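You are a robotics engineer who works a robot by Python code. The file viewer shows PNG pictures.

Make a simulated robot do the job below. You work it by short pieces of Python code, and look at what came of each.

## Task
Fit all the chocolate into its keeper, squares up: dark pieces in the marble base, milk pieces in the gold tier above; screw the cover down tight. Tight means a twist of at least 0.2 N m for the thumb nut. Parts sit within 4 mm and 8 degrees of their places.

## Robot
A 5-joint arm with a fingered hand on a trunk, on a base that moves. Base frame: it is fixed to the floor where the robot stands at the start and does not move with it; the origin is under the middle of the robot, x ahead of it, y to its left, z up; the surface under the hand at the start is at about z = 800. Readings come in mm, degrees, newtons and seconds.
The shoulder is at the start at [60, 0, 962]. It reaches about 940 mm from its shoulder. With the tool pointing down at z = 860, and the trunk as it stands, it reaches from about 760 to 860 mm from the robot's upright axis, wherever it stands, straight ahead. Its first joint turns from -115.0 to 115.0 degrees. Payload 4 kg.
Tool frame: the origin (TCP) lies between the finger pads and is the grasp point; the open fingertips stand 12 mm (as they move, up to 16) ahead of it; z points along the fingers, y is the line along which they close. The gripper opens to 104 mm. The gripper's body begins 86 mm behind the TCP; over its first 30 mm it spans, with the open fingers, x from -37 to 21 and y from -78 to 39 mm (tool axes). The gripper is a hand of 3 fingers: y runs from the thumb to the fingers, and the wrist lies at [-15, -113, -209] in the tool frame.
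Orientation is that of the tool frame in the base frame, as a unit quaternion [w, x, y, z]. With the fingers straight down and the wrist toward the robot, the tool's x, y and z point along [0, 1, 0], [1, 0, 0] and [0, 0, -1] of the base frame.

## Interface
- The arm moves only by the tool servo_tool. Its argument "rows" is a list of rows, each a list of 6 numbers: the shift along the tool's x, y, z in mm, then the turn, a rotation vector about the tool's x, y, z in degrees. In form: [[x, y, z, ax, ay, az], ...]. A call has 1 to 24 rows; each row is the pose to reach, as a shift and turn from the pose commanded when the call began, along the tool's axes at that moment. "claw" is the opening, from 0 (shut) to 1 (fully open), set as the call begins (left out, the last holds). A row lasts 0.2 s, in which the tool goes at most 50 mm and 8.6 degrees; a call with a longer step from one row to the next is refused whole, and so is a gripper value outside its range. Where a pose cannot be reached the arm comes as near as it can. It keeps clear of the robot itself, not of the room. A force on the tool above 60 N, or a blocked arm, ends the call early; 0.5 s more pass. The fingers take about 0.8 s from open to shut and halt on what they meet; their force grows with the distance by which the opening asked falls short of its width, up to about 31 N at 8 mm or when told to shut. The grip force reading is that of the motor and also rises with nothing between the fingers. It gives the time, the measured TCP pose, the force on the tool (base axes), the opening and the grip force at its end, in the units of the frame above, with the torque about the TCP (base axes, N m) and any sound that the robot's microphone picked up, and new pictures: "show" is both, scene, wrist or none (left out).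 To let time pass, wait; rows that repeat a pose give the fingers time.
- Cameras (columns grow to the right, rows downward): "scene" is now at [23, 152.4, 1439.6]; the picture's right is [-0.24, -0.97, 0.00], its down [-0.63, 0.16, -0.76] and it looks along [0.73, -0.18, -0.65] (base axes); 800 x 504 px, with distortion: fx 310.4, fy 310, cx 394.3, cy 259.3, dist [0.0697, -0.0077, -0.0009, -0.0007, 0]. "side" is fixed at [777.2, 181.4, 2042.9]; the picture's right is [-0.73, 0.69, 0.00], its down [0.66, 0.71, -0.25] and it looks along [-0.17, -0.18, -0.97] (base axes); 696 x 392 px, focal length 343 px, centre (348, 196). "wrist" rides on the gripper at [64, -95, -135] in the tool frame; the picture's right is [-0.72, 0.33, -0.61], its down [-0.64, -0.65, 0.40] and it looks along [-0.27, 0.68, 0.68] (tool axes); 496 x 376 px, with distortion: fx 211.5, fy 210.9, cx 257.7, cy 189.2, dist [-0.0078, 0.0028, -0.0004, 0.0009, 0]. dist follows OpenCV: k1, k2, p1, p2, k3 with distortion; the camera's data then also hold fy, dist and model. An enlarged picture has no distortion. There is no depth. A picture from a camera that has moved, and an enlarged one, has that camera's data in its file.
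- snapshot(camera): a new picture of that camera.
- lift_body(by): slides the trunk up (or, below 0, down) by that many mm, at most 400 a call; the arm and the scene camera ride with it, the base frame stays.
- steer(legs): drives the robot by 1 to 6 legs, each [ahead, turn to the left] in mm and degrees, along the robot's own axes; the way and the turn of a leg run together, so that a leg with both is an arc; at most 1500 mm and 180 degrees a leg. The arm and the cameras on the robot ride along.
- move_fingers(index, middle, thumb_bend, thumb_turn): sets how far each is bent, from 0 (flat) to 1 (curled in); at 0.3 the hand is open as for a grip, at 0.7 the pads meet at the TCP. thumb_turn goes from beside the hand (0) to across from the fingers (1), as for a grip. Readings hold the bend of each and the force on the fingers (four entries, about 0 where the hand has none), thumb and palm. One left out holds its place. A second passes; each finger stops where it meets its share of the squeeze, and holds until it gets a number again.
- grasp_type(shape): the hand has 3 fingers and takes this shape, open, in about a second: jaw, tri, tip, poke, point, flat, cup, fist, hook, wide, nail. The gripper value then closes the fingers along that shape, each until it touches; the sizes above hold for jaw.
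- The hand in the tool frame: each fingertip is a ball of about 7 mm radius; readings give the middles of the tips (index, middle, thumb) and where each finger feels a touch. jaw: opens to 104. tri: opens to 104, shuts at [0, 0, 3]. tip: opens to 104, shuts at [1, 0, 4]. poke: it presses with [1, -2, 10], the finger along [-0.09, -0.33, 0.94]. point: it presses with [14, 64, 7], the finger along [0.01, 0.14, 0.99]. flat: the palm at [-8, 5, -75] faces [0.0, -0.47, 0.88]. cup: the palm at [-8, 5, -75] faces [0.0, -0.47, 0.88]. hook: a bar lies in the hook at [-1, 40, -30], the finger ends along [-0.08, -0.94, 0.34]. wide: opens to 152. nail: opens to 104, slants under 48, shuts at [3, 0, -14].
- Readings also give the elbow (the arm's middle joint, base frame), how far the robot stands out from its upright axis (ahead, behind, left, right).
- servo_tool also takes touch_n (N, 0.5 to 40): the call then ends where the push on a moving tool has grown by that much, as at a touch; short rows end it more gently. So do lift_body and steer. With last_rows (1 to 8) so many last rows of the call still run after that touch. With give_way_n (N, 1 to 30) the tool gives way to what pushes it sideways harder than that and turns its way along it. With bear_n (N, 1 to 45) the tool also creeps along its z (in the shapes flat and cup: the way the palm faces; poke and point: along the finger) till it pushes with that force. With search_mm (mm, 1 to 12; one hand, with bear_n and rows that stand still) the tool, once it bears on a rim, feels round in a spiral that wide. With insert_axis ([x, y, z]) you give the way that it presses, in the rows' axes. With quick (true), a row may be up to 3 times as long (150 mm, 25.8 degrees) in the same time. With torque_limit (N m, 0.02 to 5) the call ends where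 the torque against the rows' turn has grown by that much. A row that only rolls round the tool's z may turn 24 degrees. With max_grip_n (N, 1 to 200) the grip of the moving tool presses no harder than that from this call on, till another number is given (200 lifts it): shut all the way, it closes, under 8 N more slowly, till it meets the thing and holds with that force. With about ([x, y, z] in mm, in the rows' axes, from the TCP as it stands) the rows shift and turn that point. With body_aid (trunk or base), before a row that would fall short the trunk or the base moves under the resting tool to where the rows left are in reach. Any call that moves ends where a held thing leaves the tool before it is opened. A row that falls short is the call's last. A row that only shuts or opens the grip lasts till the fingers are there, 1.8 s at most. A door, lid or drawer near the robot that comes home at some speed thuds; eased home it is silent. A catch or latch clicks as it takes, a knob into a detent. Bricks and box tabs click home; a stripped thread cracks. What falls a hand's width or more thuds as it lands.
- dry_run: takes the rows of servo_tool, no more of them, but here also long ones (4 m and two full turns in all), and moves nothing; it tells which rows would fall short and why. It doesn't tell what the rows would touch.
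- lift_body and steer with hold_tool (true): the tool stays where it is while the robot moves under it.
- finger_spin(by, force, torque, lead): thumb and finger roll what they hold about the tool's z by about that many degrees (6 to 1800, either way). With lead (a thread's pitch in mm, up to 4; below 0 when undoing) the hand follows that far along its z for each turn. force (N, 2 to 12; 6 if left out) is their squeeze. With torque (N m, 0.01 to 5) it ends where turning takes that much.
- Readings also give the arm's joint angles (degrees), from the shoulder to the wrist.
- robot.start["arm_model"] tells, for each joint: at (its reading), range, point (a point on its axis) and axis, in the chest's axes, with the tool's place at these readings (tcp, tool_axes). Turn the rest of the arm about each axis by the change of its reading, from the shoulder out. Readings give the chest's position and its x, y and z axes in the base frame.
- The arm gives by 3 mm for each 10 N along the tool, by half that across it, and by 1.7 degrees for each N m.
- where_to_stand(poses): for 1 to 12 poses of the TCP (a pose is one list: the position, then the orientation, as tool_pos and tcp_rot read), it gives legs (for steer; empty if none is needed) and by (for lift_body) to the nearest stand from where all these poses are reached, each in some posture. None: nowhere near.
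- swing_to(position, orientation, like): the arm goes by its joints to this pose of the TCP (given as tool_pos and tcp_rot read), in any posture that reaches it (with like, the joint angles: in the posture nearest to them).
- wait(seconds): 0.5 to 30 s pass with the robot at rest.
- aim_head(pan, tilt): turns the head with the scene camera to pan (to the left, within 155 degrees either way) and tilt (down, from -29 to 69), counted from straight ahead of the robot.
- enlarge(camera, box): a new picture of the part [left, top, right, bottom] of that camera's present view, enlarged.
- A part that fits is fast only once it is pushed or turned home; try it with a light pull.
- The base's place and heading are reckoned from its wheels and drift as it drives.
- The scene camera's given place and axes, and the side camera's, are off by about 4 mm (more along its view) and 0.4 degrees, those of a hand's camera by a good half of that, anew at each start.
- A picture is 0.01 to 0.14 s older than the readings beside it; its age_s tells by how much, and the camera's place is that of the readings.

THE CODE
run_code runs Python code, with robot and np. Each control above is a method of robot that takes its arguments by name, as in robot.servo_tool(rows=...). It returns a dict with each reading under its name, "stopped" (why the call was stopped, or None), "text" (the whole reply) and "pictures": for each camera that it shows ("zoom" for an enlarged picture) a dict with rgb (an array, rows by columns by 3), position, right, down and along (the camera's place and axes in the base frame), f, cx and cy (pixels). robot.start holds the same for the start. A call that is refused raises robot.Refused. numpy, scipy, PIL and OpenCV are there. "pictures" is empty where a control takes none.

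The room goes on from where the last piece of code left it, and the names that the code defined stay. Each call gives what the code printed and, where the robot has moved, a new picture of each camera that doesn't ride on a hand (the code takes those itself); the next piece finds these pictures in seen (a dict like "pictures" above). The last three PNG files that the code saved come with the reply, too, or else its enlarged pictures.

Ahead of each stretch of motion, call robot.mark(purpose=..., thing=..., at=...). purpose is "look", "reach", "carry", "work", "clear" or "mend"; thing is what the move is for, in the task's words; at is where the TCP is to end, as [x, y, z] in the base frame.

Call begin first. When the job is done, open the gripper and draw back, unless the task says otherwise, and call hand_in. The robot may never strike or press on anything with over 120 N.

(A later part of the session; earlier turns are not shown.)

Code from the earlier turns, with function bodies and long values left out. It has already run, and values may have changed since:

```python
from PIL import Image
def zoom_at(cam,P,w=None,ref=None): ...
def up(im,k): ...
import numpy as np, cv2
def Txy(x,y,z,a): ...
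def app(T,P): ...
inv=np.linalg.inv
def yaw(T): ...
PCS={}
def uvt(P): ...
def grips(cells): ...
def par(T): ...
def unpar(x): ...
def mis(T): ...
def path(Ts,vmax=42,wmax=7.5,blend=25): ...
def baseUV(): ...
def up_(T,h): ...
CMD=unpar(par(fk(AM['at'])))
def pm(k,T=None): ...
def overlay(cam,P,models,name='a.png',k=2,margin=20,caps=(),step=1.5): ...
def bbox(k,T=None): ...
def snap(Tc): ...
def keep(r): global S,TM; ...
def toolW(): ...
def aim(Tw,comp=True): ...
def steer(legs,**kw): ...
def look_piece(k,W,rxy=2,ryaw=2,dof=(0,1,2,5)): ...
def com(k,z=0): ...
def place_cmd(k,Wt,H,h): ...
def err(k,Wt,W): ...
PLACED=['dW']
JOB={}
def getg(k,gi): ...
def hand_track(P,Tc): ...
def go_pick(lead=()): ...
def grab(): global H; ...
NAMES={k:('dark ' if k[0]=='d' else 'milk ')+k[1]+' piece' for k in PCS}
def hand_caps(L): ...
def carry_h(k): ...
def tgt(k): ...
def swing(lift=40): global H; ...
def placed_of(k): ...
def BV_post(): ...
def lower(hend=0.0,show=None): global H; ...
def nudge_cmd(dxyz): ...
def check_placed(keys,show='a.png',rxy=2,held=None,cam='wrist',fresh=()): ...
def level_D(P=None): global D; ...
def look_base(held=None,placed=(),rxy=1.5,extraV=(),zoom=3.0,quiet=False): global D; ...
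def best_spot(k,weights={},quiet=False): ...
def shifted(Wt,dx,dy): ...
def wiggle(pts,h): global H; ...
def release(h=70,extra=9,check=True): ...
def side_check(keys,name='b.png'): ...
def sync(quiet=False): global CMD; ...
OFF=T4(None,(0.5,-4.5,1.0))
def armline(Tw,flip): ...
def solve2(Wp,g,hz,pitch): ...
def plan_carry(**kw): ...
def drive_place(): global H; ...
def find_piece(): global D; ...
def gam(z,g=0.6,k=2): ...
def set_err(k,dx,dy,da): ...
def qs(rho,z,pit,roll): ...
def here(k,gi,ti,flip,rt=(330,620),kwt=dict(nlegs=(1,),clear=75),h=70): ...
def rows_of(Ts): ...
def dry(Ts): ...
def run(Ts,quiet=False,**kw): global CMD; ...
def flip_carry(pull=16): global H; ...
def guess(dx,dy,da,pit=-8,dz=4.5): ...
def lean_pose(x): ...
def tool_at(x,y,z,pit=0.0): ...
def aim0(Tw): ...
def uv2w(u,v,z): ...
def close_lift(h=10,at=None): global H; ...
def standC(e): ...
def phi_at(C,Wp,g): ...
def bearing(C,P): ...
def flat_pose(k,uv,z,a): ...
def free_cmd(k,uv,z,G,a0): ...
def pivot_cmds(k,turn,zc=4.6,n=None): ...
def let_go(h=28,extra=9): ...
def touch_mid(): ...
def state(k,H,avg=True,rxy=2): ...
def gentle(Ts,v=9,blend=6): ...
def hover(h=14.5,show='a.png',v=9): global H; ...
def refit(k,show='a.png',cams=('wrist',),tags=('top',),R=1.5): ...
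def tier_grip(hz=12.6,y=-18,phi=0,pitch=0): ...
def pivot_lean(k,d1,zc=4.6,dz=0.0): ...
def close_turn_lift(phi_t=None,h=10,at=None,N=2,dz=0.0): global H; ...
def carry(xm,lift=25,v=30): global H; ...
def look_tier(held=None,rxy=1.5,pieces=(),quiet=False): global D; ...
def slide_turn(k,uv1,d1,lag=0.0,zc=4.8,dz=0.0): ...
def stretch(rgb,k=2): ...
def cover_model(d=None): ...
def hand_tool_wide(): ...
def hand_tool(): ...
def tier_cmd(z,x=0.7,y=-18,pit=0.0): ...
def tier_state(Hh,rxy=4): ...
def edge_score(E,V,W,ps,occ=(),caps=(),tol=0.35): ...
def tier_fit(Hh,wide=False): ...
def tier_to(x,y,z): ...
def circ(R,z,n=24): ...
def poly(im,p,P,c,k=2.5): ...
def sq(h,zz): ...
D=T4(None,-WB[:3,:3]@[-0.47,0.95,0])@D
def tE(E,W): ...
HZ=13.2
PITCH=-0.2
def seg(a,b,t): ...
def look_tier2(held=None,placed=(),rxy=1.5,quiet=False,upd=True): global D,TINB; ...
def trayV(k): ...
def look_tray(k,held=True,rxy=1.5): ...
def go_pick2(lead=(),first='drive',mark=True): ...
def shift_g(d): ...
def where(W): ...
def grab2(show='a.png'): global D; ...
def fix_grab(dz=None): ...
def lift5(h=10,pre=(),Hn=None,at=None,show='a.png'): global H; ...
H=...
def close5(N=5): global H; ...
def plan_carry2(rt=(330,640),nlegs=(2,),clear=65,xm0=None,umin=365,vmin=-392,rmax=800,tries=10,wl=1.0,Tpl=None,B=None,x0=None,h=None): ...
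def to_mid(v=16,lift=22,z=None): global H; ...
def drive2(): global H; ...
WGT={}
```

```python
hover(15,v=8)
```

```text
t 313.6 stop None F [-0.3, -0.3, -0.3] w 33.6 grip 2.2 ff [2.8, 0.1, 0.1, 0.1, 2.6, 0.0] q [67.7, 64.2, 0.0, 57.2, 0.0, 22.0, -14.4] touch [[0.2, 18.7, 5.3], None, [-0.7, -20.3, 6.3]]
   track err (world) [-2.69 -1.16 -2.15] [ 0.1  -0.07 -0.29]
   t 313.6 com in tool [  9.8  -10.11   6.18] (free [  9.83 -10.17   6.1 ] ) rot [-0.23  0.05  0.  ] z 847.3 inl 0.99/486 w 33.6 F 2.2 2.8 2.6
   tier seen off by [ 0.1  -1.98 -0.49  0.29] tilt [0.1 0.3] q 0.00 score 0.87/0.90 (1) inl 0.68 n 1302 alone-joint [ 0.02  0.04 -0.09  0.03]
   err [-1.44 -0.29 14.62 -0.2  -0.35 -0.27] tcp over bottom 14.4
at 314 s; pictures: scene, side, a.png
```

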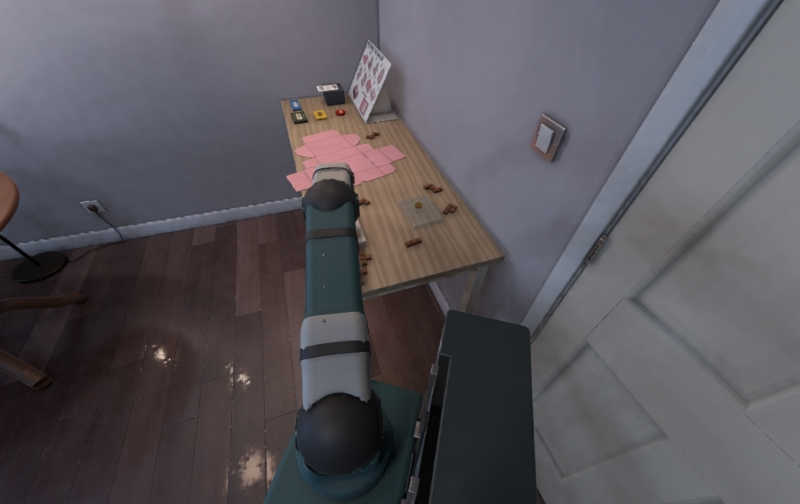

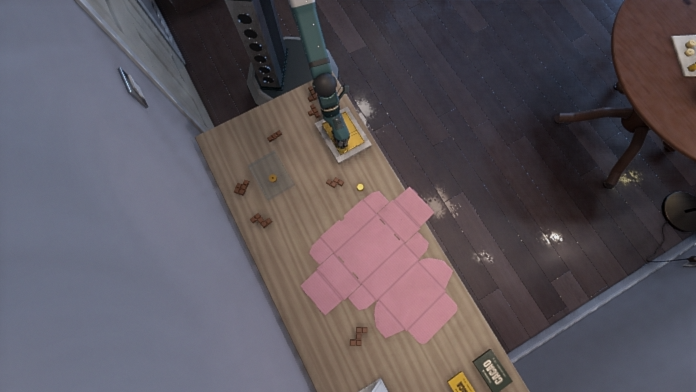

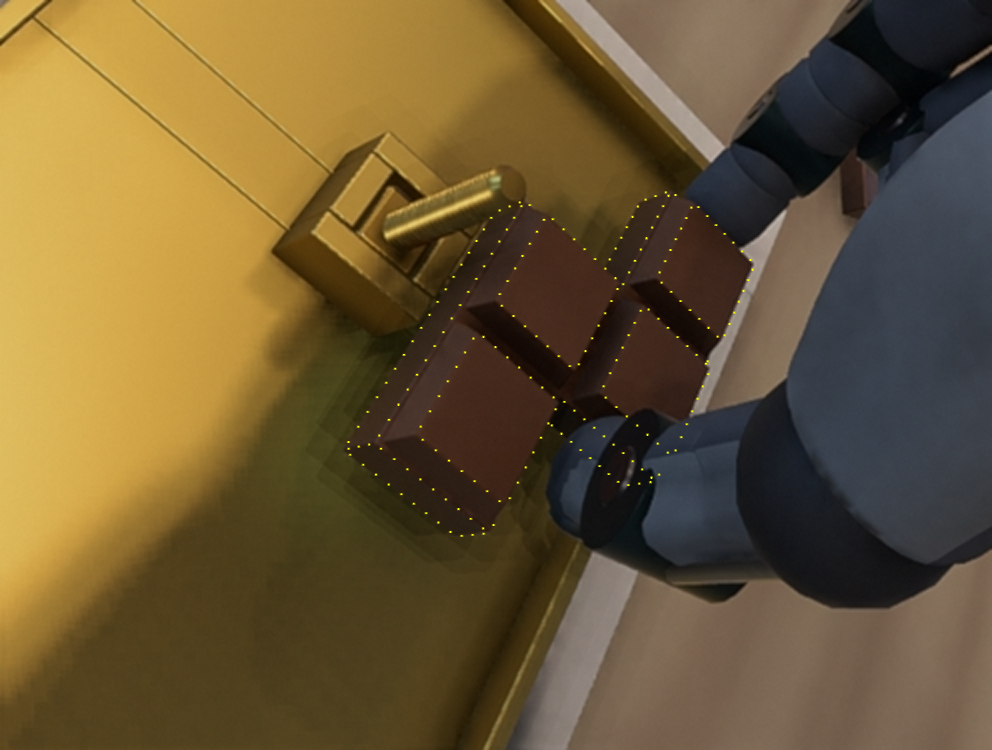

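```python
def down(hs,show=None,dxy=(0,0),**kw):
    global H
    k=JOB['k']; Wt=shifted(JOB['Wt'],*dxy); r=run([place_cmd(k,Wt,H,x)[0] for x in hs],**kw)
    if r['stopped']: sync(True)
    H=state(k,H); look_tray(k); e=err(k,JOB['Wt'],toolW()@H); print('   err',e,'tcp over bottom %.1f'%inv(H)[2,3])
    if show: overlay('wrist',bbox(k,Wt),[(*pm(kk,PCS[kk]['T']),(0,255,0)) for kk in placed_of(k)]+[(*pm(k,toolW()@H),(255,255,0))],show,k=2,margin=35,step=2)
    return e
e=down([14.2,13.6,12.5,10.5,8.6,8],'a.png')
```

```text
t 314.9 stop None F [0.3, -0.3, 0.0] w 33.6 grip 3.3 ff [2.8, 0.1, 0.0, 0.0, 2.6, 0.0] q [67.8, 65.1, 0.0, 56.4, 0.0, 22.0, -14.8] touch [[-0.4, 19.1, 5.0], None, [-1.2, -20.6, 6.1]]
   track err (world) [-2.02  1.36 -0.87] [ 0.24 -0.03 -0.15]
   t 314.9 com in tool [  9.84 -10.17   6.1 ] (free [  9.86 -10.2    6.05] ) rot [-0.07  0.02  0.01] z 842.6 inl 0.97/478 w 33.6 F 3.3 2.8 2.6
   tier seen off by [ 0.15  1.42  0.86 -0.31] tilt [-0.    0.09] q 0.00 score 0.96/0.94 (1) inl 0.72 n 1216 alone-joint [ 0.05 -0.   -0.05 -0.03]
   err [ 0.37  1.28  8.38 -0.15 -0.41  0.16] tcp over bottom 14.3
at 315 s; pictures: scene, side, a.png
```

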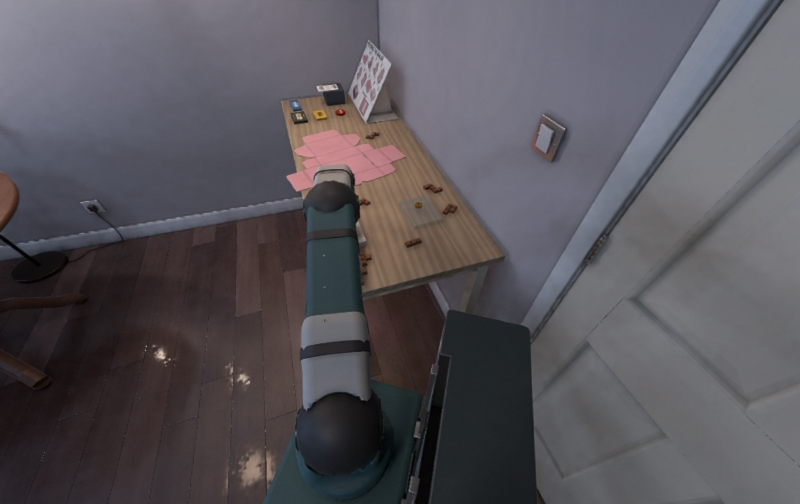

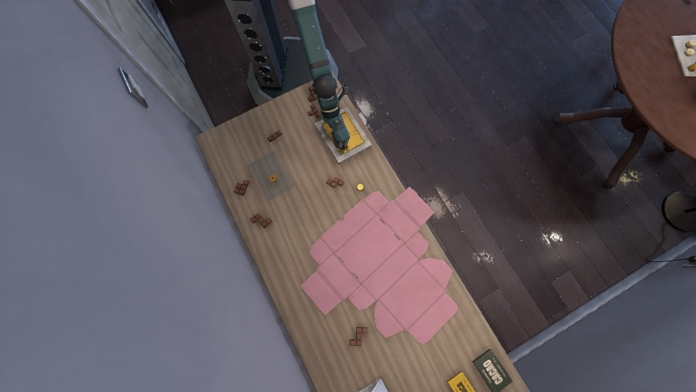

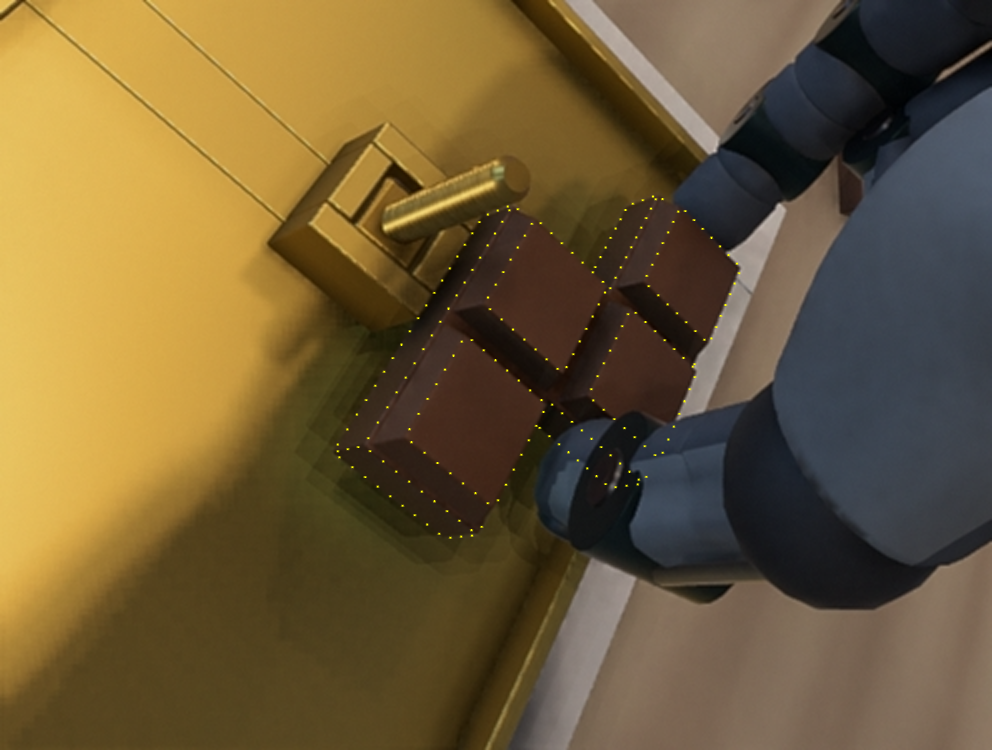

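```python
e=down([7.6,6.5,4.2,2.2,1.2,0.9])
if np.hypot(*e[:2])>0.35 or e[2]>0.6: e=down([min(e[2],1)*0.6,0,0],'a.png')
```

```text
t 316.3 stop None F [0.6, -0.3, -0.7] w 33.6 grip 3.1 ff [2.8, 0.1, 0.1, 0.1, 2.6, 0.1] q [67.8, 65.8, 0.0, 56.5, 0.0, 21.2, -14.8] touch [[0.4, 19.2, 4.8], None, [-1.4, -20.0, 6.6]]
   track err (world) [-1.86  1.75 -2.46] [ 0.23 -0.13 -0.38]
   t 316.3 com in tool [  9.8  -10.13   6.18] (free [  9.82 -10.19   6.1 ] ) rot [-0.22  0.01  0.03] z 832.4 inl 0.89/488 w 33.6 F 3.1 2.8 2.6
   tier seen off by [-0.11 -0.38 -0.7   0.12] tilt [0.16 0.29] q 0.00 score 0.96/0.94 (1) inl 0.67 n 1329 alone-joint [-0.02  0.01 -0.02  0.04]
   err [ 0.21  0.69  0.12 -0.26 -0.75  0.13] tcp over bottom 14.3
  t 317.0 stop None F [1.3, -0.5, -0.7] w 33.6 grip 3.1 ff [2.8, 0.0, 0.0, 0.0, 2.6, 0.0] q [67.8, 65.4, 0.0, 57.1, 0.0, 20.9, -14.8] touch [[-0.3, 19.2, 5.1], None, [-1.0, -19.6, 6.0]]
   track err (world) [-2.02  0.87 -1.91] [ 0.33 -0.12 -0.53]
   t 317.0 com in tool [  9.79 -10.1    6.26] (free [  9.85 -10.21   6.09] ) rot [-0.2  -0.02  0.02] z 833.7 inl 0.87/493 w 33.6 F 3.1 2.8 2.6
   tier seen off by [ 0.55 -0.07 -0.21 -0.03] tilt [0.05 0.18] q 0.00 score 0.96/0.95 (1) inl 0.74 n 1378 alone-joint [ 0.04  0.   -0.07 -0.01]
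   err [-0.23 -1.16  0.72 -0.13 -0.66  0.18] tcp over bottom 14.3
at 317 s; pictures: scene, side, a.png
```

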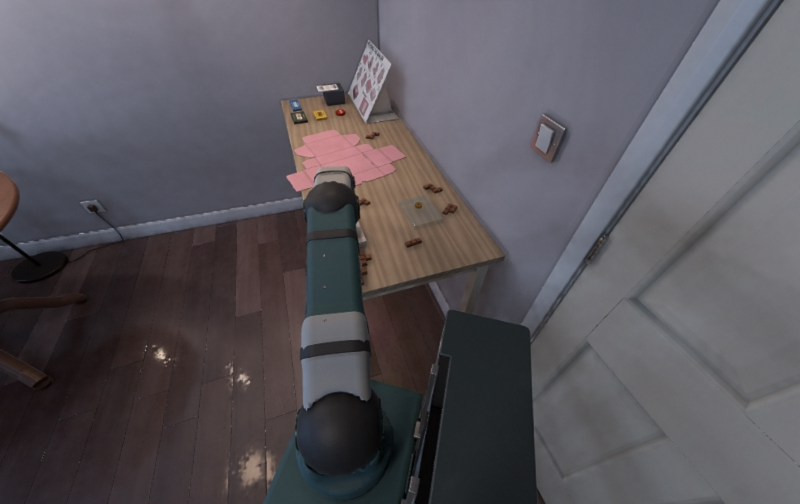

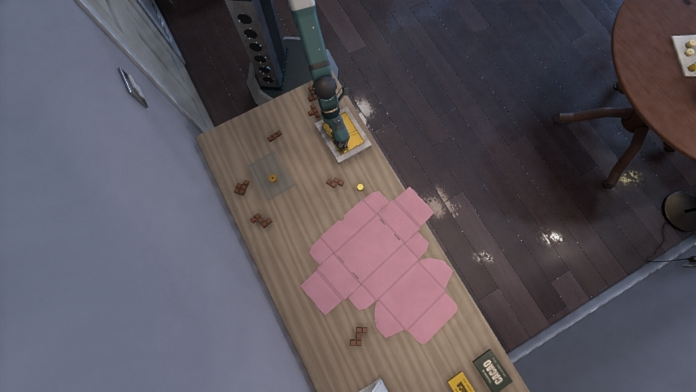

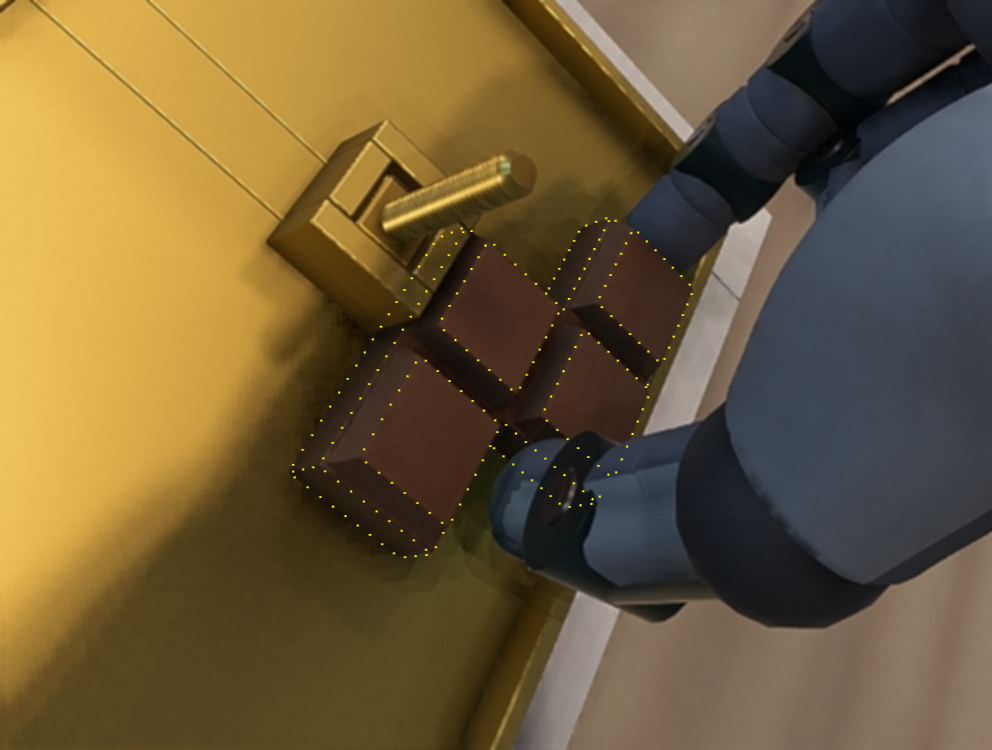

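```python
def nudge(d,show=None,n=2):
    global H
    k=JOB['k']; T=nudge_cmd(d); r=run([T]*n,quiet=True); assert not r['stopped']
    H=state(k,H); look_tray(k); e=err(k,JOB['Wt'],toolW()@H); print('   err',e,'F',S.get('mean force') or S['force'],S.get('touch'))
    if show: overlay('wrist',bbox(k,JOB['Wt']),[(*pm(kk,PCS[kk]['T']),(0,255,0)) for kk in placed_of(k)]+[(*pm(k,toolW()@H),(255,255,0))],show,k=2,margin=35,step=2)
    return e
e=nudge([0.2,0.8,-0.9],'a.png')
```

```text
t 317.5 com in tool [  9.84 -10.22   5.87] (free [  9.86 -10.26   5.8 ] ) rot [ 0.54 -0.09 -0.03] z 833.5 inl 0.88/481 w 33.6 F 3.3 3.0 3.1
   tier seen off by [-0.55  0.37  0.18  0.02] tilt [-0.03  0.07] q 0.00 score 0.97/0.95 (1) inl 0.74 n 1364 alone-joint [ 0.04  0.   -0.07 -0.01]
   err [-0.21 -1.01 -0.03 -0.08 -0.41  0.17] F [0.7, 0.2, 0.5] [[-0.2, 18.5, 5.0], None, [-0.5, -20.8, 5.7]]
at 318 s; pictures: scene, side, a.png
```

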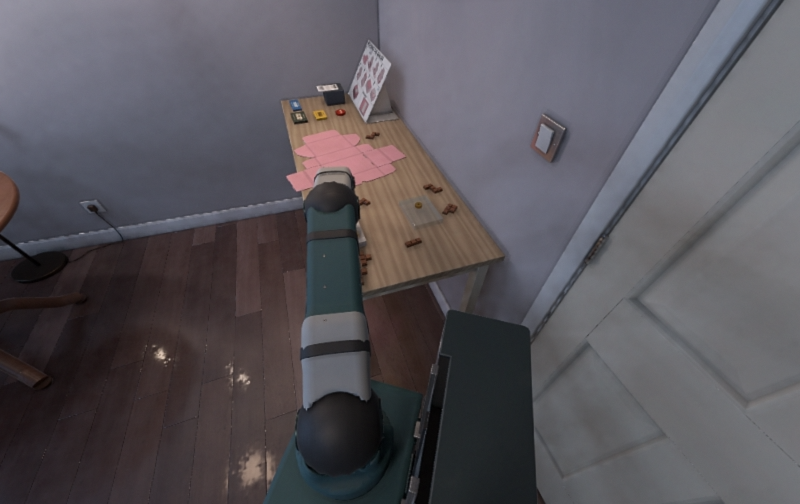

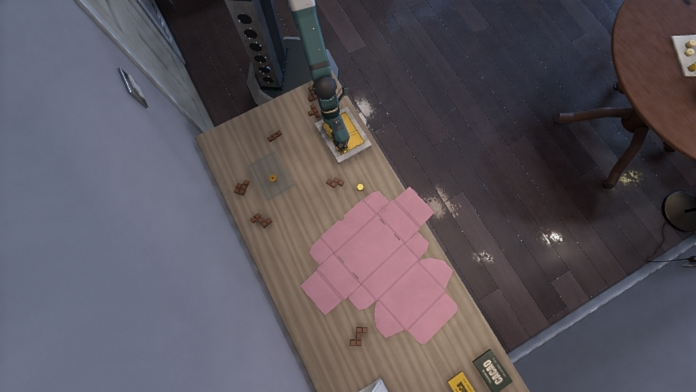

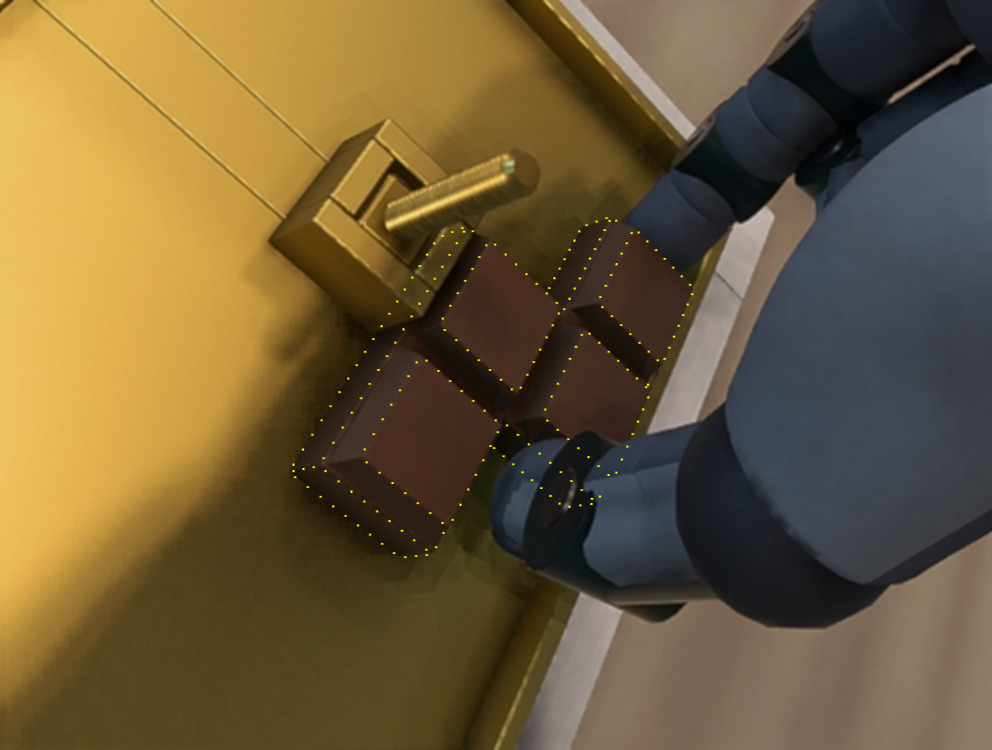

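```python
e=nudge([0.2,1.1,0.1],'a.png',n=3)
```

```text
t 318.2 com in tool [  9.77 -10.13   6.07] (free [  9.8  -10.18   5.99] ) rot [ 0.31 -0.08  0.01] z 833.2 inl 0.90/482 w 33.6 F 3.0 3.0 3.0
   tier seen off by [ 0.78  0.31  0.04 -0.03] tilt [-0.05  0.13] q 0.00 score 0.97/0.94 (1) inl 0.76 n 1344 alone-joint [ 0.04  0.   -0.07 -0.01]
   err [ 0.18  0.16  0.05 -0.05 -0.25  0.17] F [-0.3, 0.03, 0.33] [[-0.3, 19.8, 5.6], None, [-1.6, -20.4, 5.8]]
at 318 s; pictures: scene, side, a.png
```

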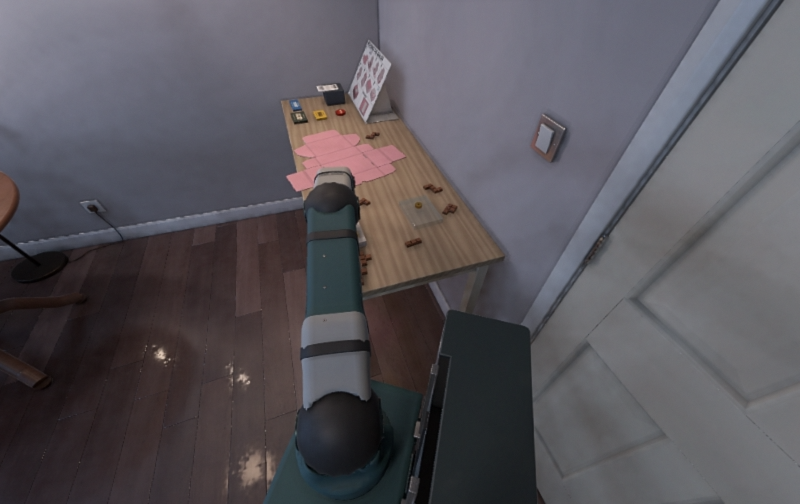

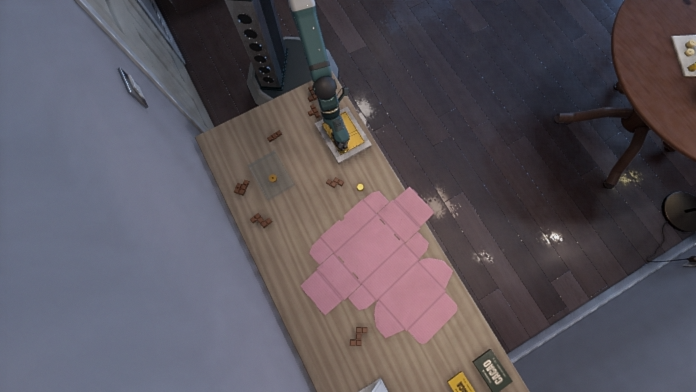

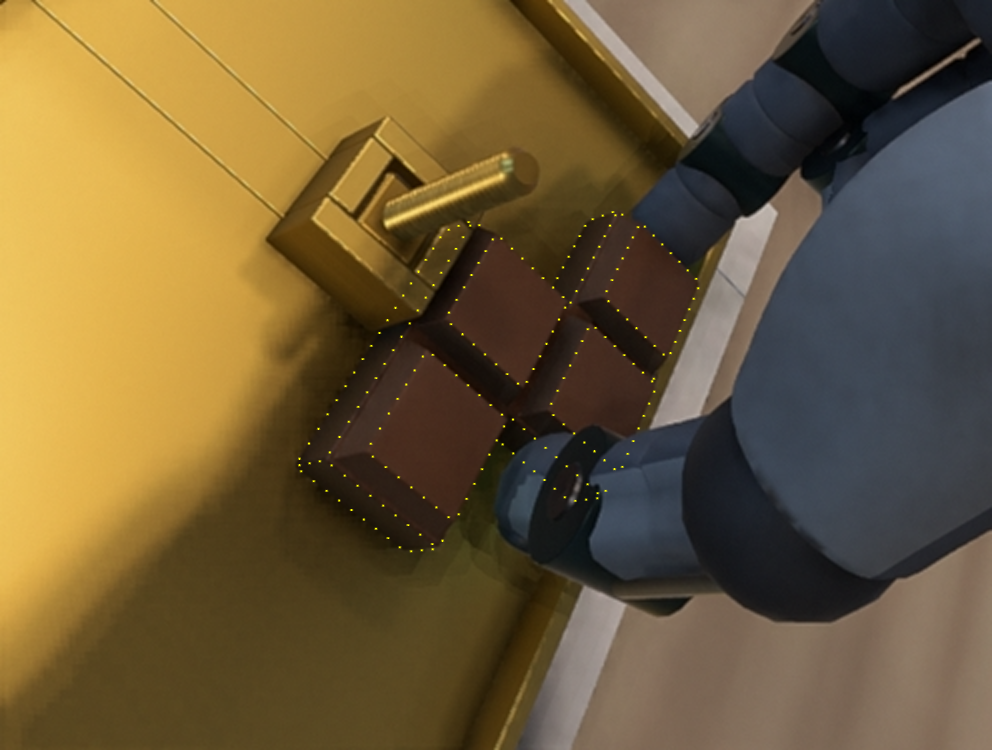

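```python
def release(h=60,extra=8,check=True):
    k=JOB['k']; Wn=toolW()@H; Wt=tgt(k); robot.mark(purpose='clear',thing=NAMES[k],at=[float(a) for a in (inv(D)@up_(toolW(),h))[:3,3]])
    c=app(Wn,com(k)); W=Txy(0,0,Wt[2,3],yaw(Wn)); W[:2,3]=c[:2]-app(W,com(k))[:2]; PCS[k]['T']=W
    if k not in PLACED: PLACED.append(k)
    r=run([CMD,CMD,snap(up_(CMD,2))]+path([snap(up_(CMD,2)),snap(up_(CMD,h))],vmax=25),claw=(JOB['g']['L']-17.5+extra)/103.5)
    if check: look_tray(k,False); check_placed(placed_of(k),fresh=[k],rxy=0)
release()
for gi,g in enumerate(grips(PCS['mT']['cells'])): print(gi,g['kind'],g['a'],g['b'],round(g['L']),round(g['off'],1))
print(baseUV())
```

```text
t 320.7 stop None F [-0.4, -1.1, 0.3] w 44.6 grip 0.1 ff [0.1, 0.1, 0.0, 0.0, 0.0, 0.0] q [67.8, 59.9, 0.0, 57.5, 0.0, 26.0, -14.8] touch None
   track err (world) [-2.61  0.35 -1.7 ] [ 0.5  -0.23 -0.52]
   tier seen off by [-0.73 -0.12 -0.12 -0.04] tilt [-0.39  0.16] q 0.00 score 0.91/0.88 (1) inl 0.63 n 1310 alone-joint [ 0.02 -0.    0.1  -0.01]
   mS2 err [ 0.23 -0.27 -0.3 ] inl 0.72 n 461 | free [ 0.49 -0.09 -0.21  0.59 -0.77 -0.32] inl 0.84
0 flat [-14.7 -20. ] [ 34.7 -20. ] 49 0.0
1 flat [ 34.7 -20. ] [-14.7 -20. ] 49 0.0
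2 flat [  4.  -54.7] [ 4.  14.7] 69 1.0
3 flat [ 4.  14.7] [  4.  -54.7] 69 1.0
[ 402.91 -874.73  146.83]
at 321 s; pictures: scene, side, a.png
```

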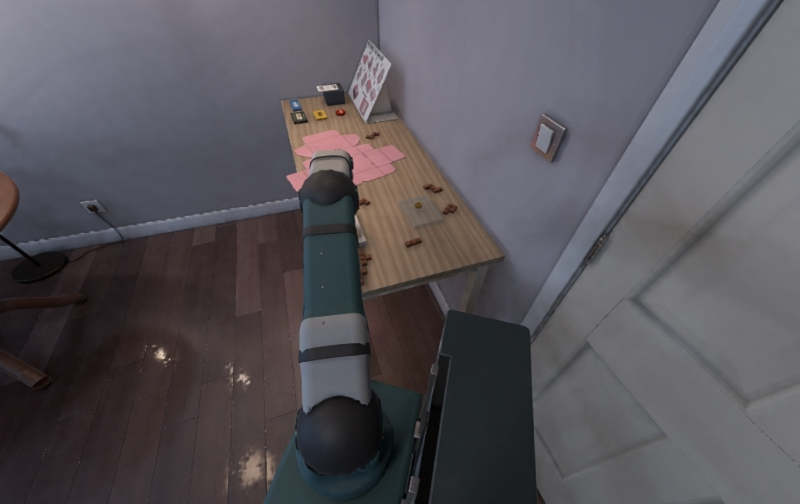

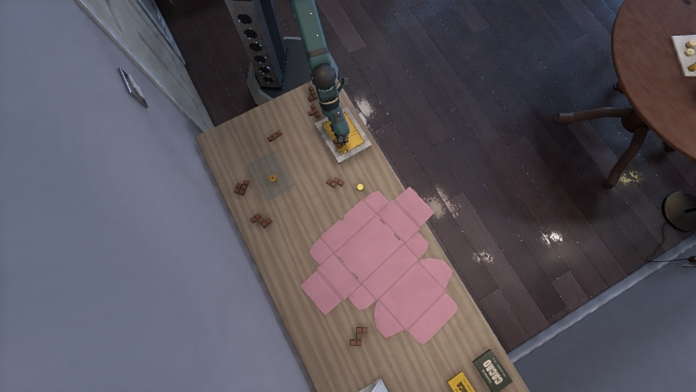

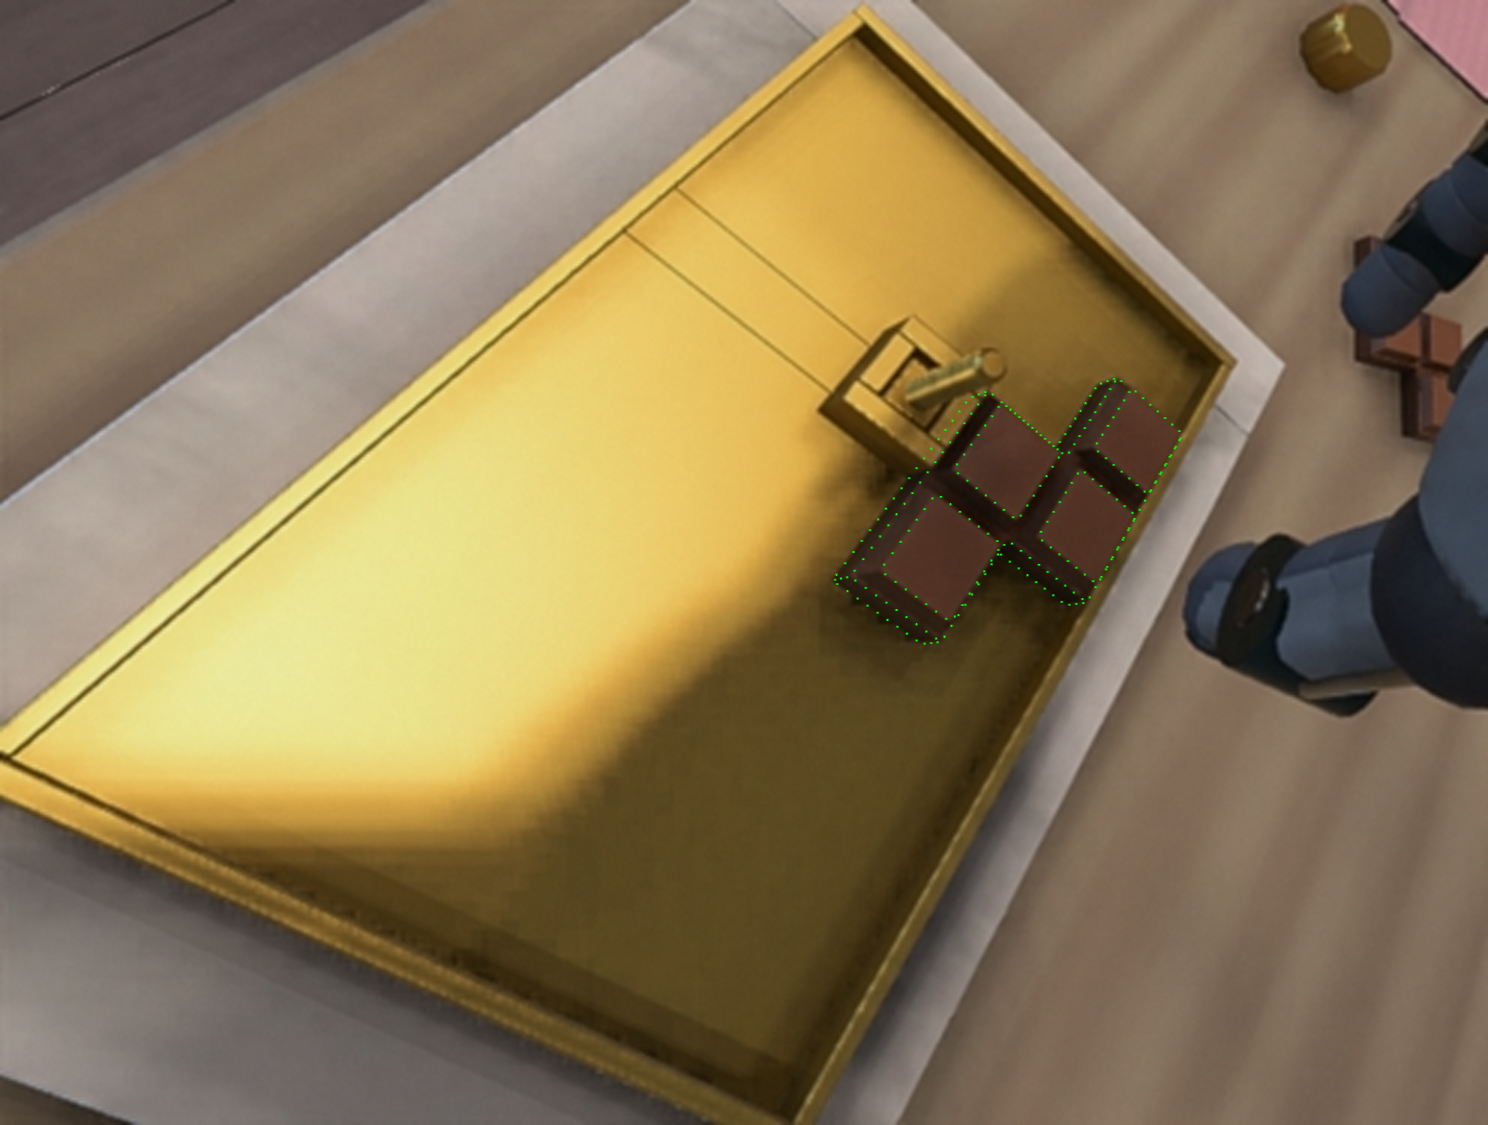

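```python
for k in ('mT','mL'):
    print(k,[uvt(app(PCS[k]['T'],[20*c[0],20*c[1],0])).round(1).tolist() for c in PCS[k]['cells']])
def foot(k,W=None):
    W=PCS[k]['T'] if W is None else W; return np.array([app(W,[20*c[0]+a,20*c[1]+b,zz]) for c in PCS[k]['cells'] for s_ in np.linspace(-9.6,9.6,14) for (a,b) in ((s_,9.6),(s_,-9.6),(9.6,s_),(-9.6,s_)) for zz in (0,4,7.3)])
def room(T,L,others):
    P=np.vstack([foot(o) for o in others]); out=[]
    for a,b,r in hand_caps(L):
        a=app(T,a); b=app(T,b); t=np.clip((P-a)@(b-a)/((b-a)@(b-a)),0,1); out.append((np.linalg.norm(P-a-t[:,None]*(b-a),axis=1)-r).min())
    return np.round(out,1)
g=getg('mT',2); ph,Tg=solve2(PCS['mT']['T'],g,HZ,PITCH); print(ph,g)
for ex in (11,8,5,0): print(ex,room(Tg,g['L']+ex,['mL']))
overlay('wrist',np.vstack([bbox('mT'),bbox('mL')]),[(*pm(k,PCS[k]['T']),(0,255,0)) for k in ('mT','mL')],'a.png');
overlay('side',np.vstack([bbox('mT'),bbox('mL')]),[(*pm(k,PCS[k]['T']),(0,255,0)) for k in ('mT','mL')],'b.png',margin=8,k=1.5,step=3);
```

```text
mT [[496.3, -257.0], [495.6, -277.0], [494.9, -297.0], [515.6, -277.7]]
mL [[486.3, -333.6], [466.3, -332.8], [465.5, -352.7], [464.6, -372.7]]
-10.334792389040688 {'a': array([  4.  , -57.72]), 'b': array([ 4.  , 16.42]), 'kind': 'flat', 'L': np.float64(74.14), 'off': np.float64(1.0)}
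11 [81.9 89.5 91.9 -3.8  6.9 36.8 47.1 55.1 54.1 71.8]
8 [80.4 88.  91.3 -2.6  6.9 36.9 47.1 55.1 54.1 71.8]
5 [78.9 86.5 90.7 -1.3  6.9 36.9 47.2 55.1 54.1 71.8]
0 [76.4 84.1 89.6  0.9  7.3 37.1 47.3 55.1 54.1 71.8]
at 321 s; pictures: a.png, b.png
```

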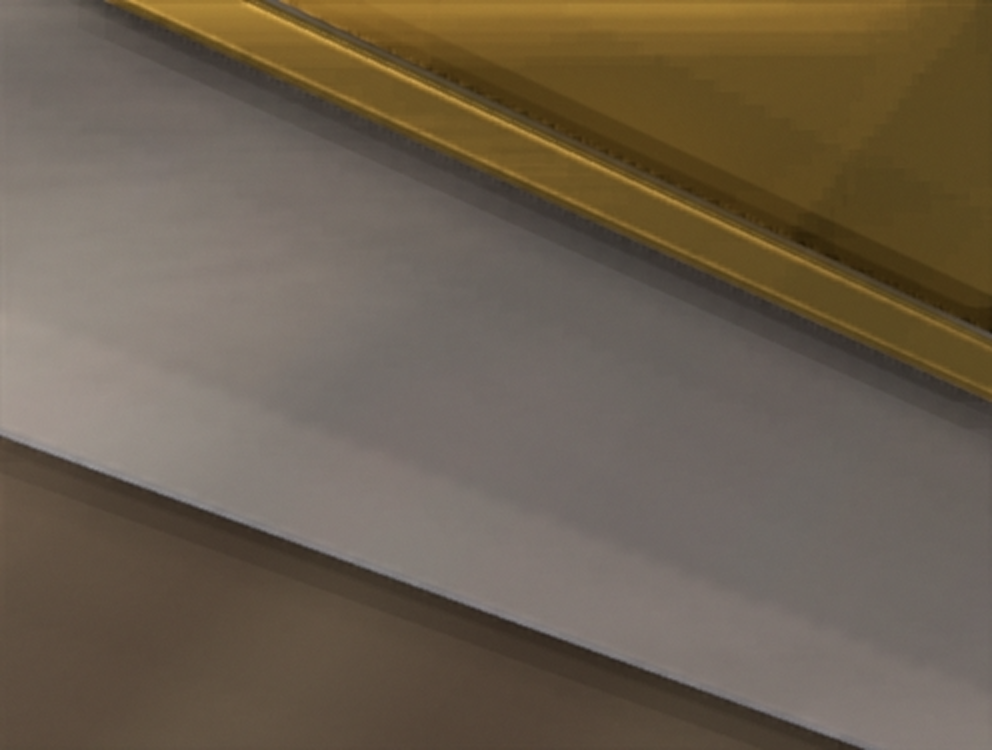

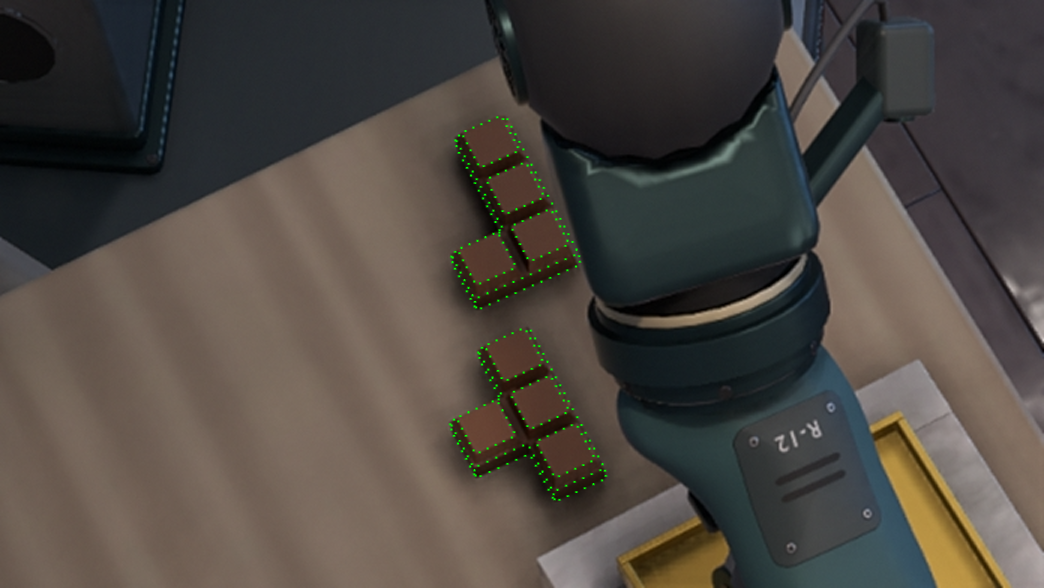

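```python
here('mT',2,0,False,h=62); shift_g(np.array([1.7,0]))
k='mT'; g=JOB['g']; Tp=JOB['Tgoal']; JOB['Tpre']=snap(aim(up_(Tp,62)))
Hn=inv(Tp)@PCS[k]['T']; plan_carry2(rt=(330,560),nlegs=(2,),Tpl=tgt(k)@inv(Hn),x0=par(JOB['Tpre']));
robot.mark(purpose='reach',thing=NAMES[k],at=[float(x) for x in (inv(D)@Tp)[:3,3]])
x=par(JOB['Tpre']); x0=par(CMD); xm=x*0.75+x0*0.25; xm[2]=x0[2]
print(x0,x)
r=run(path([CMD,unpar(xm),JOB['Tpre']]),claw=(g['L']-15.2+6)/103.5); assert not r['stopped']
find_piece(); PCS['mL']['T']=look_piece('mL',PCS['mL']['T'],rxy=3)
Image.fromarray(gam(zoom_at('wrist',(inv(D)@toolW())[:3,3],300),0.8)).save('b.png')
```

```text
phi -10.334792389040688 [ 582.13  -71.62 -234.19  141.5   -16.12] [ 72.08  37.46   0.   108.5    0.    -4.47 -16.12]
legs [[457.3, -15.94], [583.2, -59.14]] end [-49. -27.  72.] rho 389 q1 84 az -12.3 clear 65 cost 7.7 xm [518. -82.] from [ 583.  -72. -234.  141.  -16.] to [ 505.  -84. -218.  142.  -17.]
   track [ 504. -278.] [[578.0, -373.0], [527.0, -328.0], [479.0, -281.0], [433.0, -230.0], [391.0, -177.0], [370.0, -132.0], [389.0, -108.0], [412.0, -88.0], [439.0, -75.0], [469.0, -67.0]] [469. -74.]
[ 755.39  -67.38 -203.67  143.01  -14.24] [ 582.51  -71.78 -234.19  141.47  -16.31]
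  t 322.5 stop None F [0.3, 0.9, -0.3] w 65.9 grip 0.0 ff [0.0, 0.0, 0.1, 0.1, 0.0, 0.1] q [72.4, 37.6, 0.0, 108.6, 0.0, -4.9, -16.5] touch None
   track err (world) [ 0.72  0.8  -0.68] [-0.1  -0.18  0.02]
   mT moved [ 1.65 -1.25 -0.84] rot [0.   0.   0.34] q 1.96 inl 0.85 n 410
   mT moved [-0.04 -0.13  0.21] rot [ 0.    0.   -0.03] q 0.00 inl 0.87 n 413
   phi -10.7 [ 72.13  46.08   0.   107.01   0.   -11.47 -17.15]
   mL moved [ 0.31 -0.06  0.07] rot [0.   0.   0.31] q 1.89 inl 0.82 n 485
at 322 s; pictures: scene, side, a.png, b.png
```

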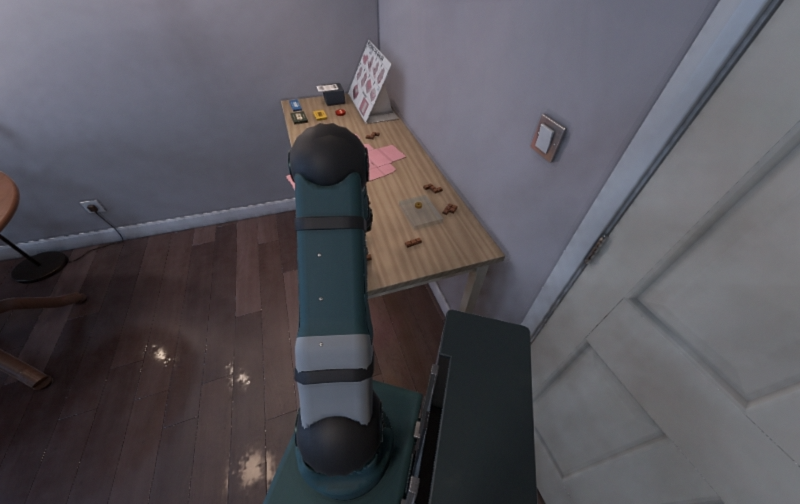

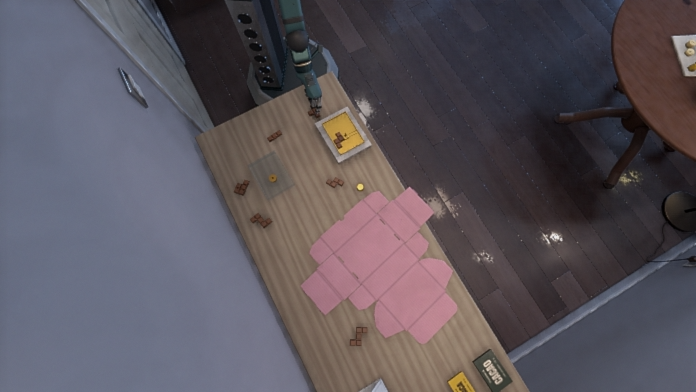

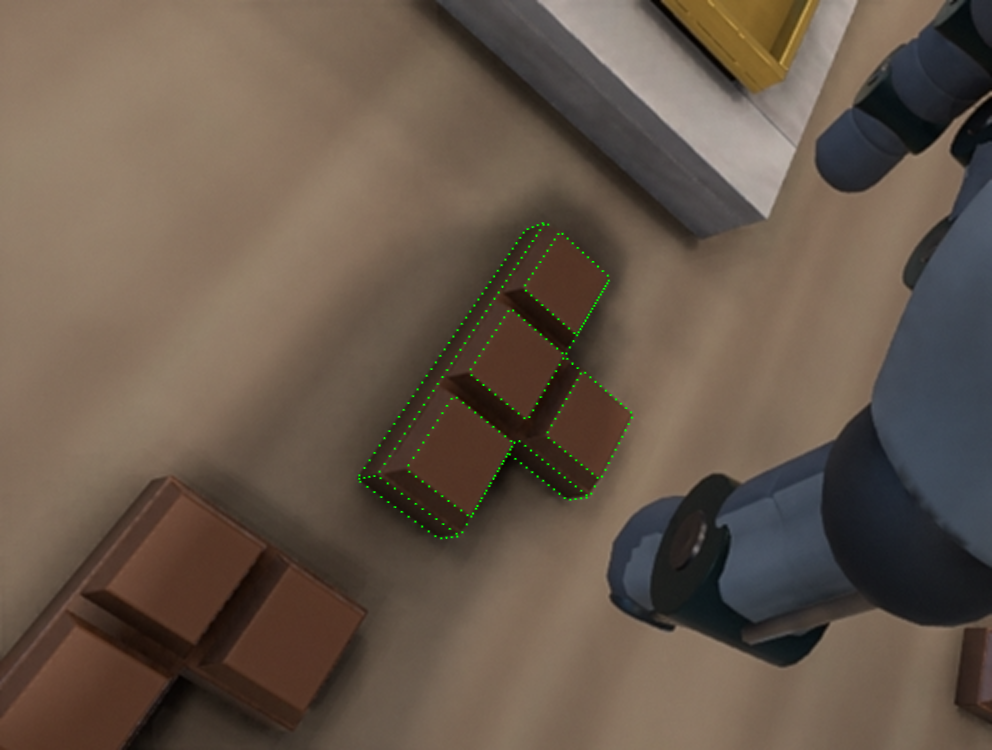

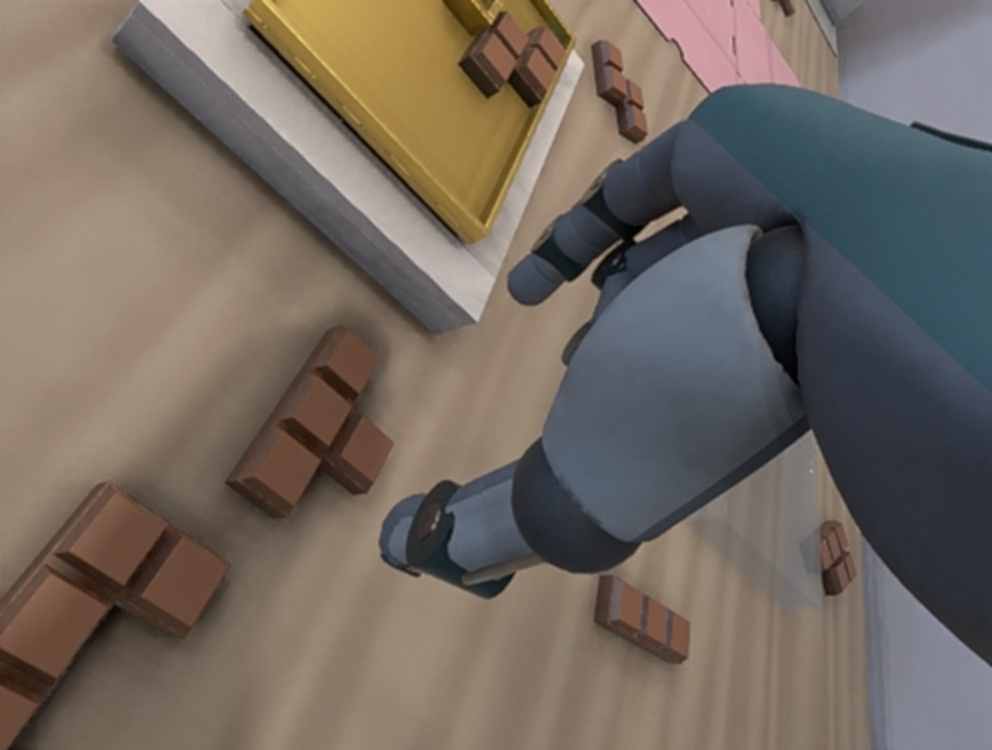

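```python
k='mT'; Tg=JOB['Tgoal']
r=run(path([CMD,snap(aim(up_(Tg,30))),snap(aim(up_(Tg,13)))],vmax=20,blend=10),quiet=True)
W=look_piece(k,PCS[k]['T']); where(W); JOB['phi'],Tg=solve2(W,JOB['g'],HZ,PITCH)
r=run([snap(aim(up_(Tg,h))) for h in (12,10,7,4.5,3,2.6)],touch_n=2.5)
if r['stopped']: sync()
W=look_piece(k,W); JOB['W']=W; where(W); Image.fromarray(gam(zoom_at('wrist',(inv(D)@toolW())[:3,3],230),0.8)).save('a.png')
```

```text
mT moved [-2.14  0.3  -0.39] rot [0.   0.   0.05] q 1.89 inl 0.94 n 370
   tcp off (along, across, up) [-0.8   0.82 12.36] rot [ 0.28  0.18 -0.09] F [0.7, -0.1, 0.1]
  t 325.3 stop None F [0.0, 0.8, -0.1] w 65.9 grip 0.1 ff [0.1, 0.1, 0.1, 0.0, 0.0, 0.0] q [72.2, 45.7, 0.0, 107.2, 0.0, -11.7, -17.4] touch None
   track err (world) [-0.9   0.05  0.25] [ 0.08 -0.08 -0.04]
   mT moved [ 1.5  -1.16  1.13] rot [ 0.    0.   -0.07] q 1.84 inl 0.88 n 345
   tcp off (along, across, up) [0.58 0.04 3.45] rot [-0.15 -0.08  0.01] F [0.0, 0.8, -0.1]
at 325 s; pictures: scene, side, a.png
```

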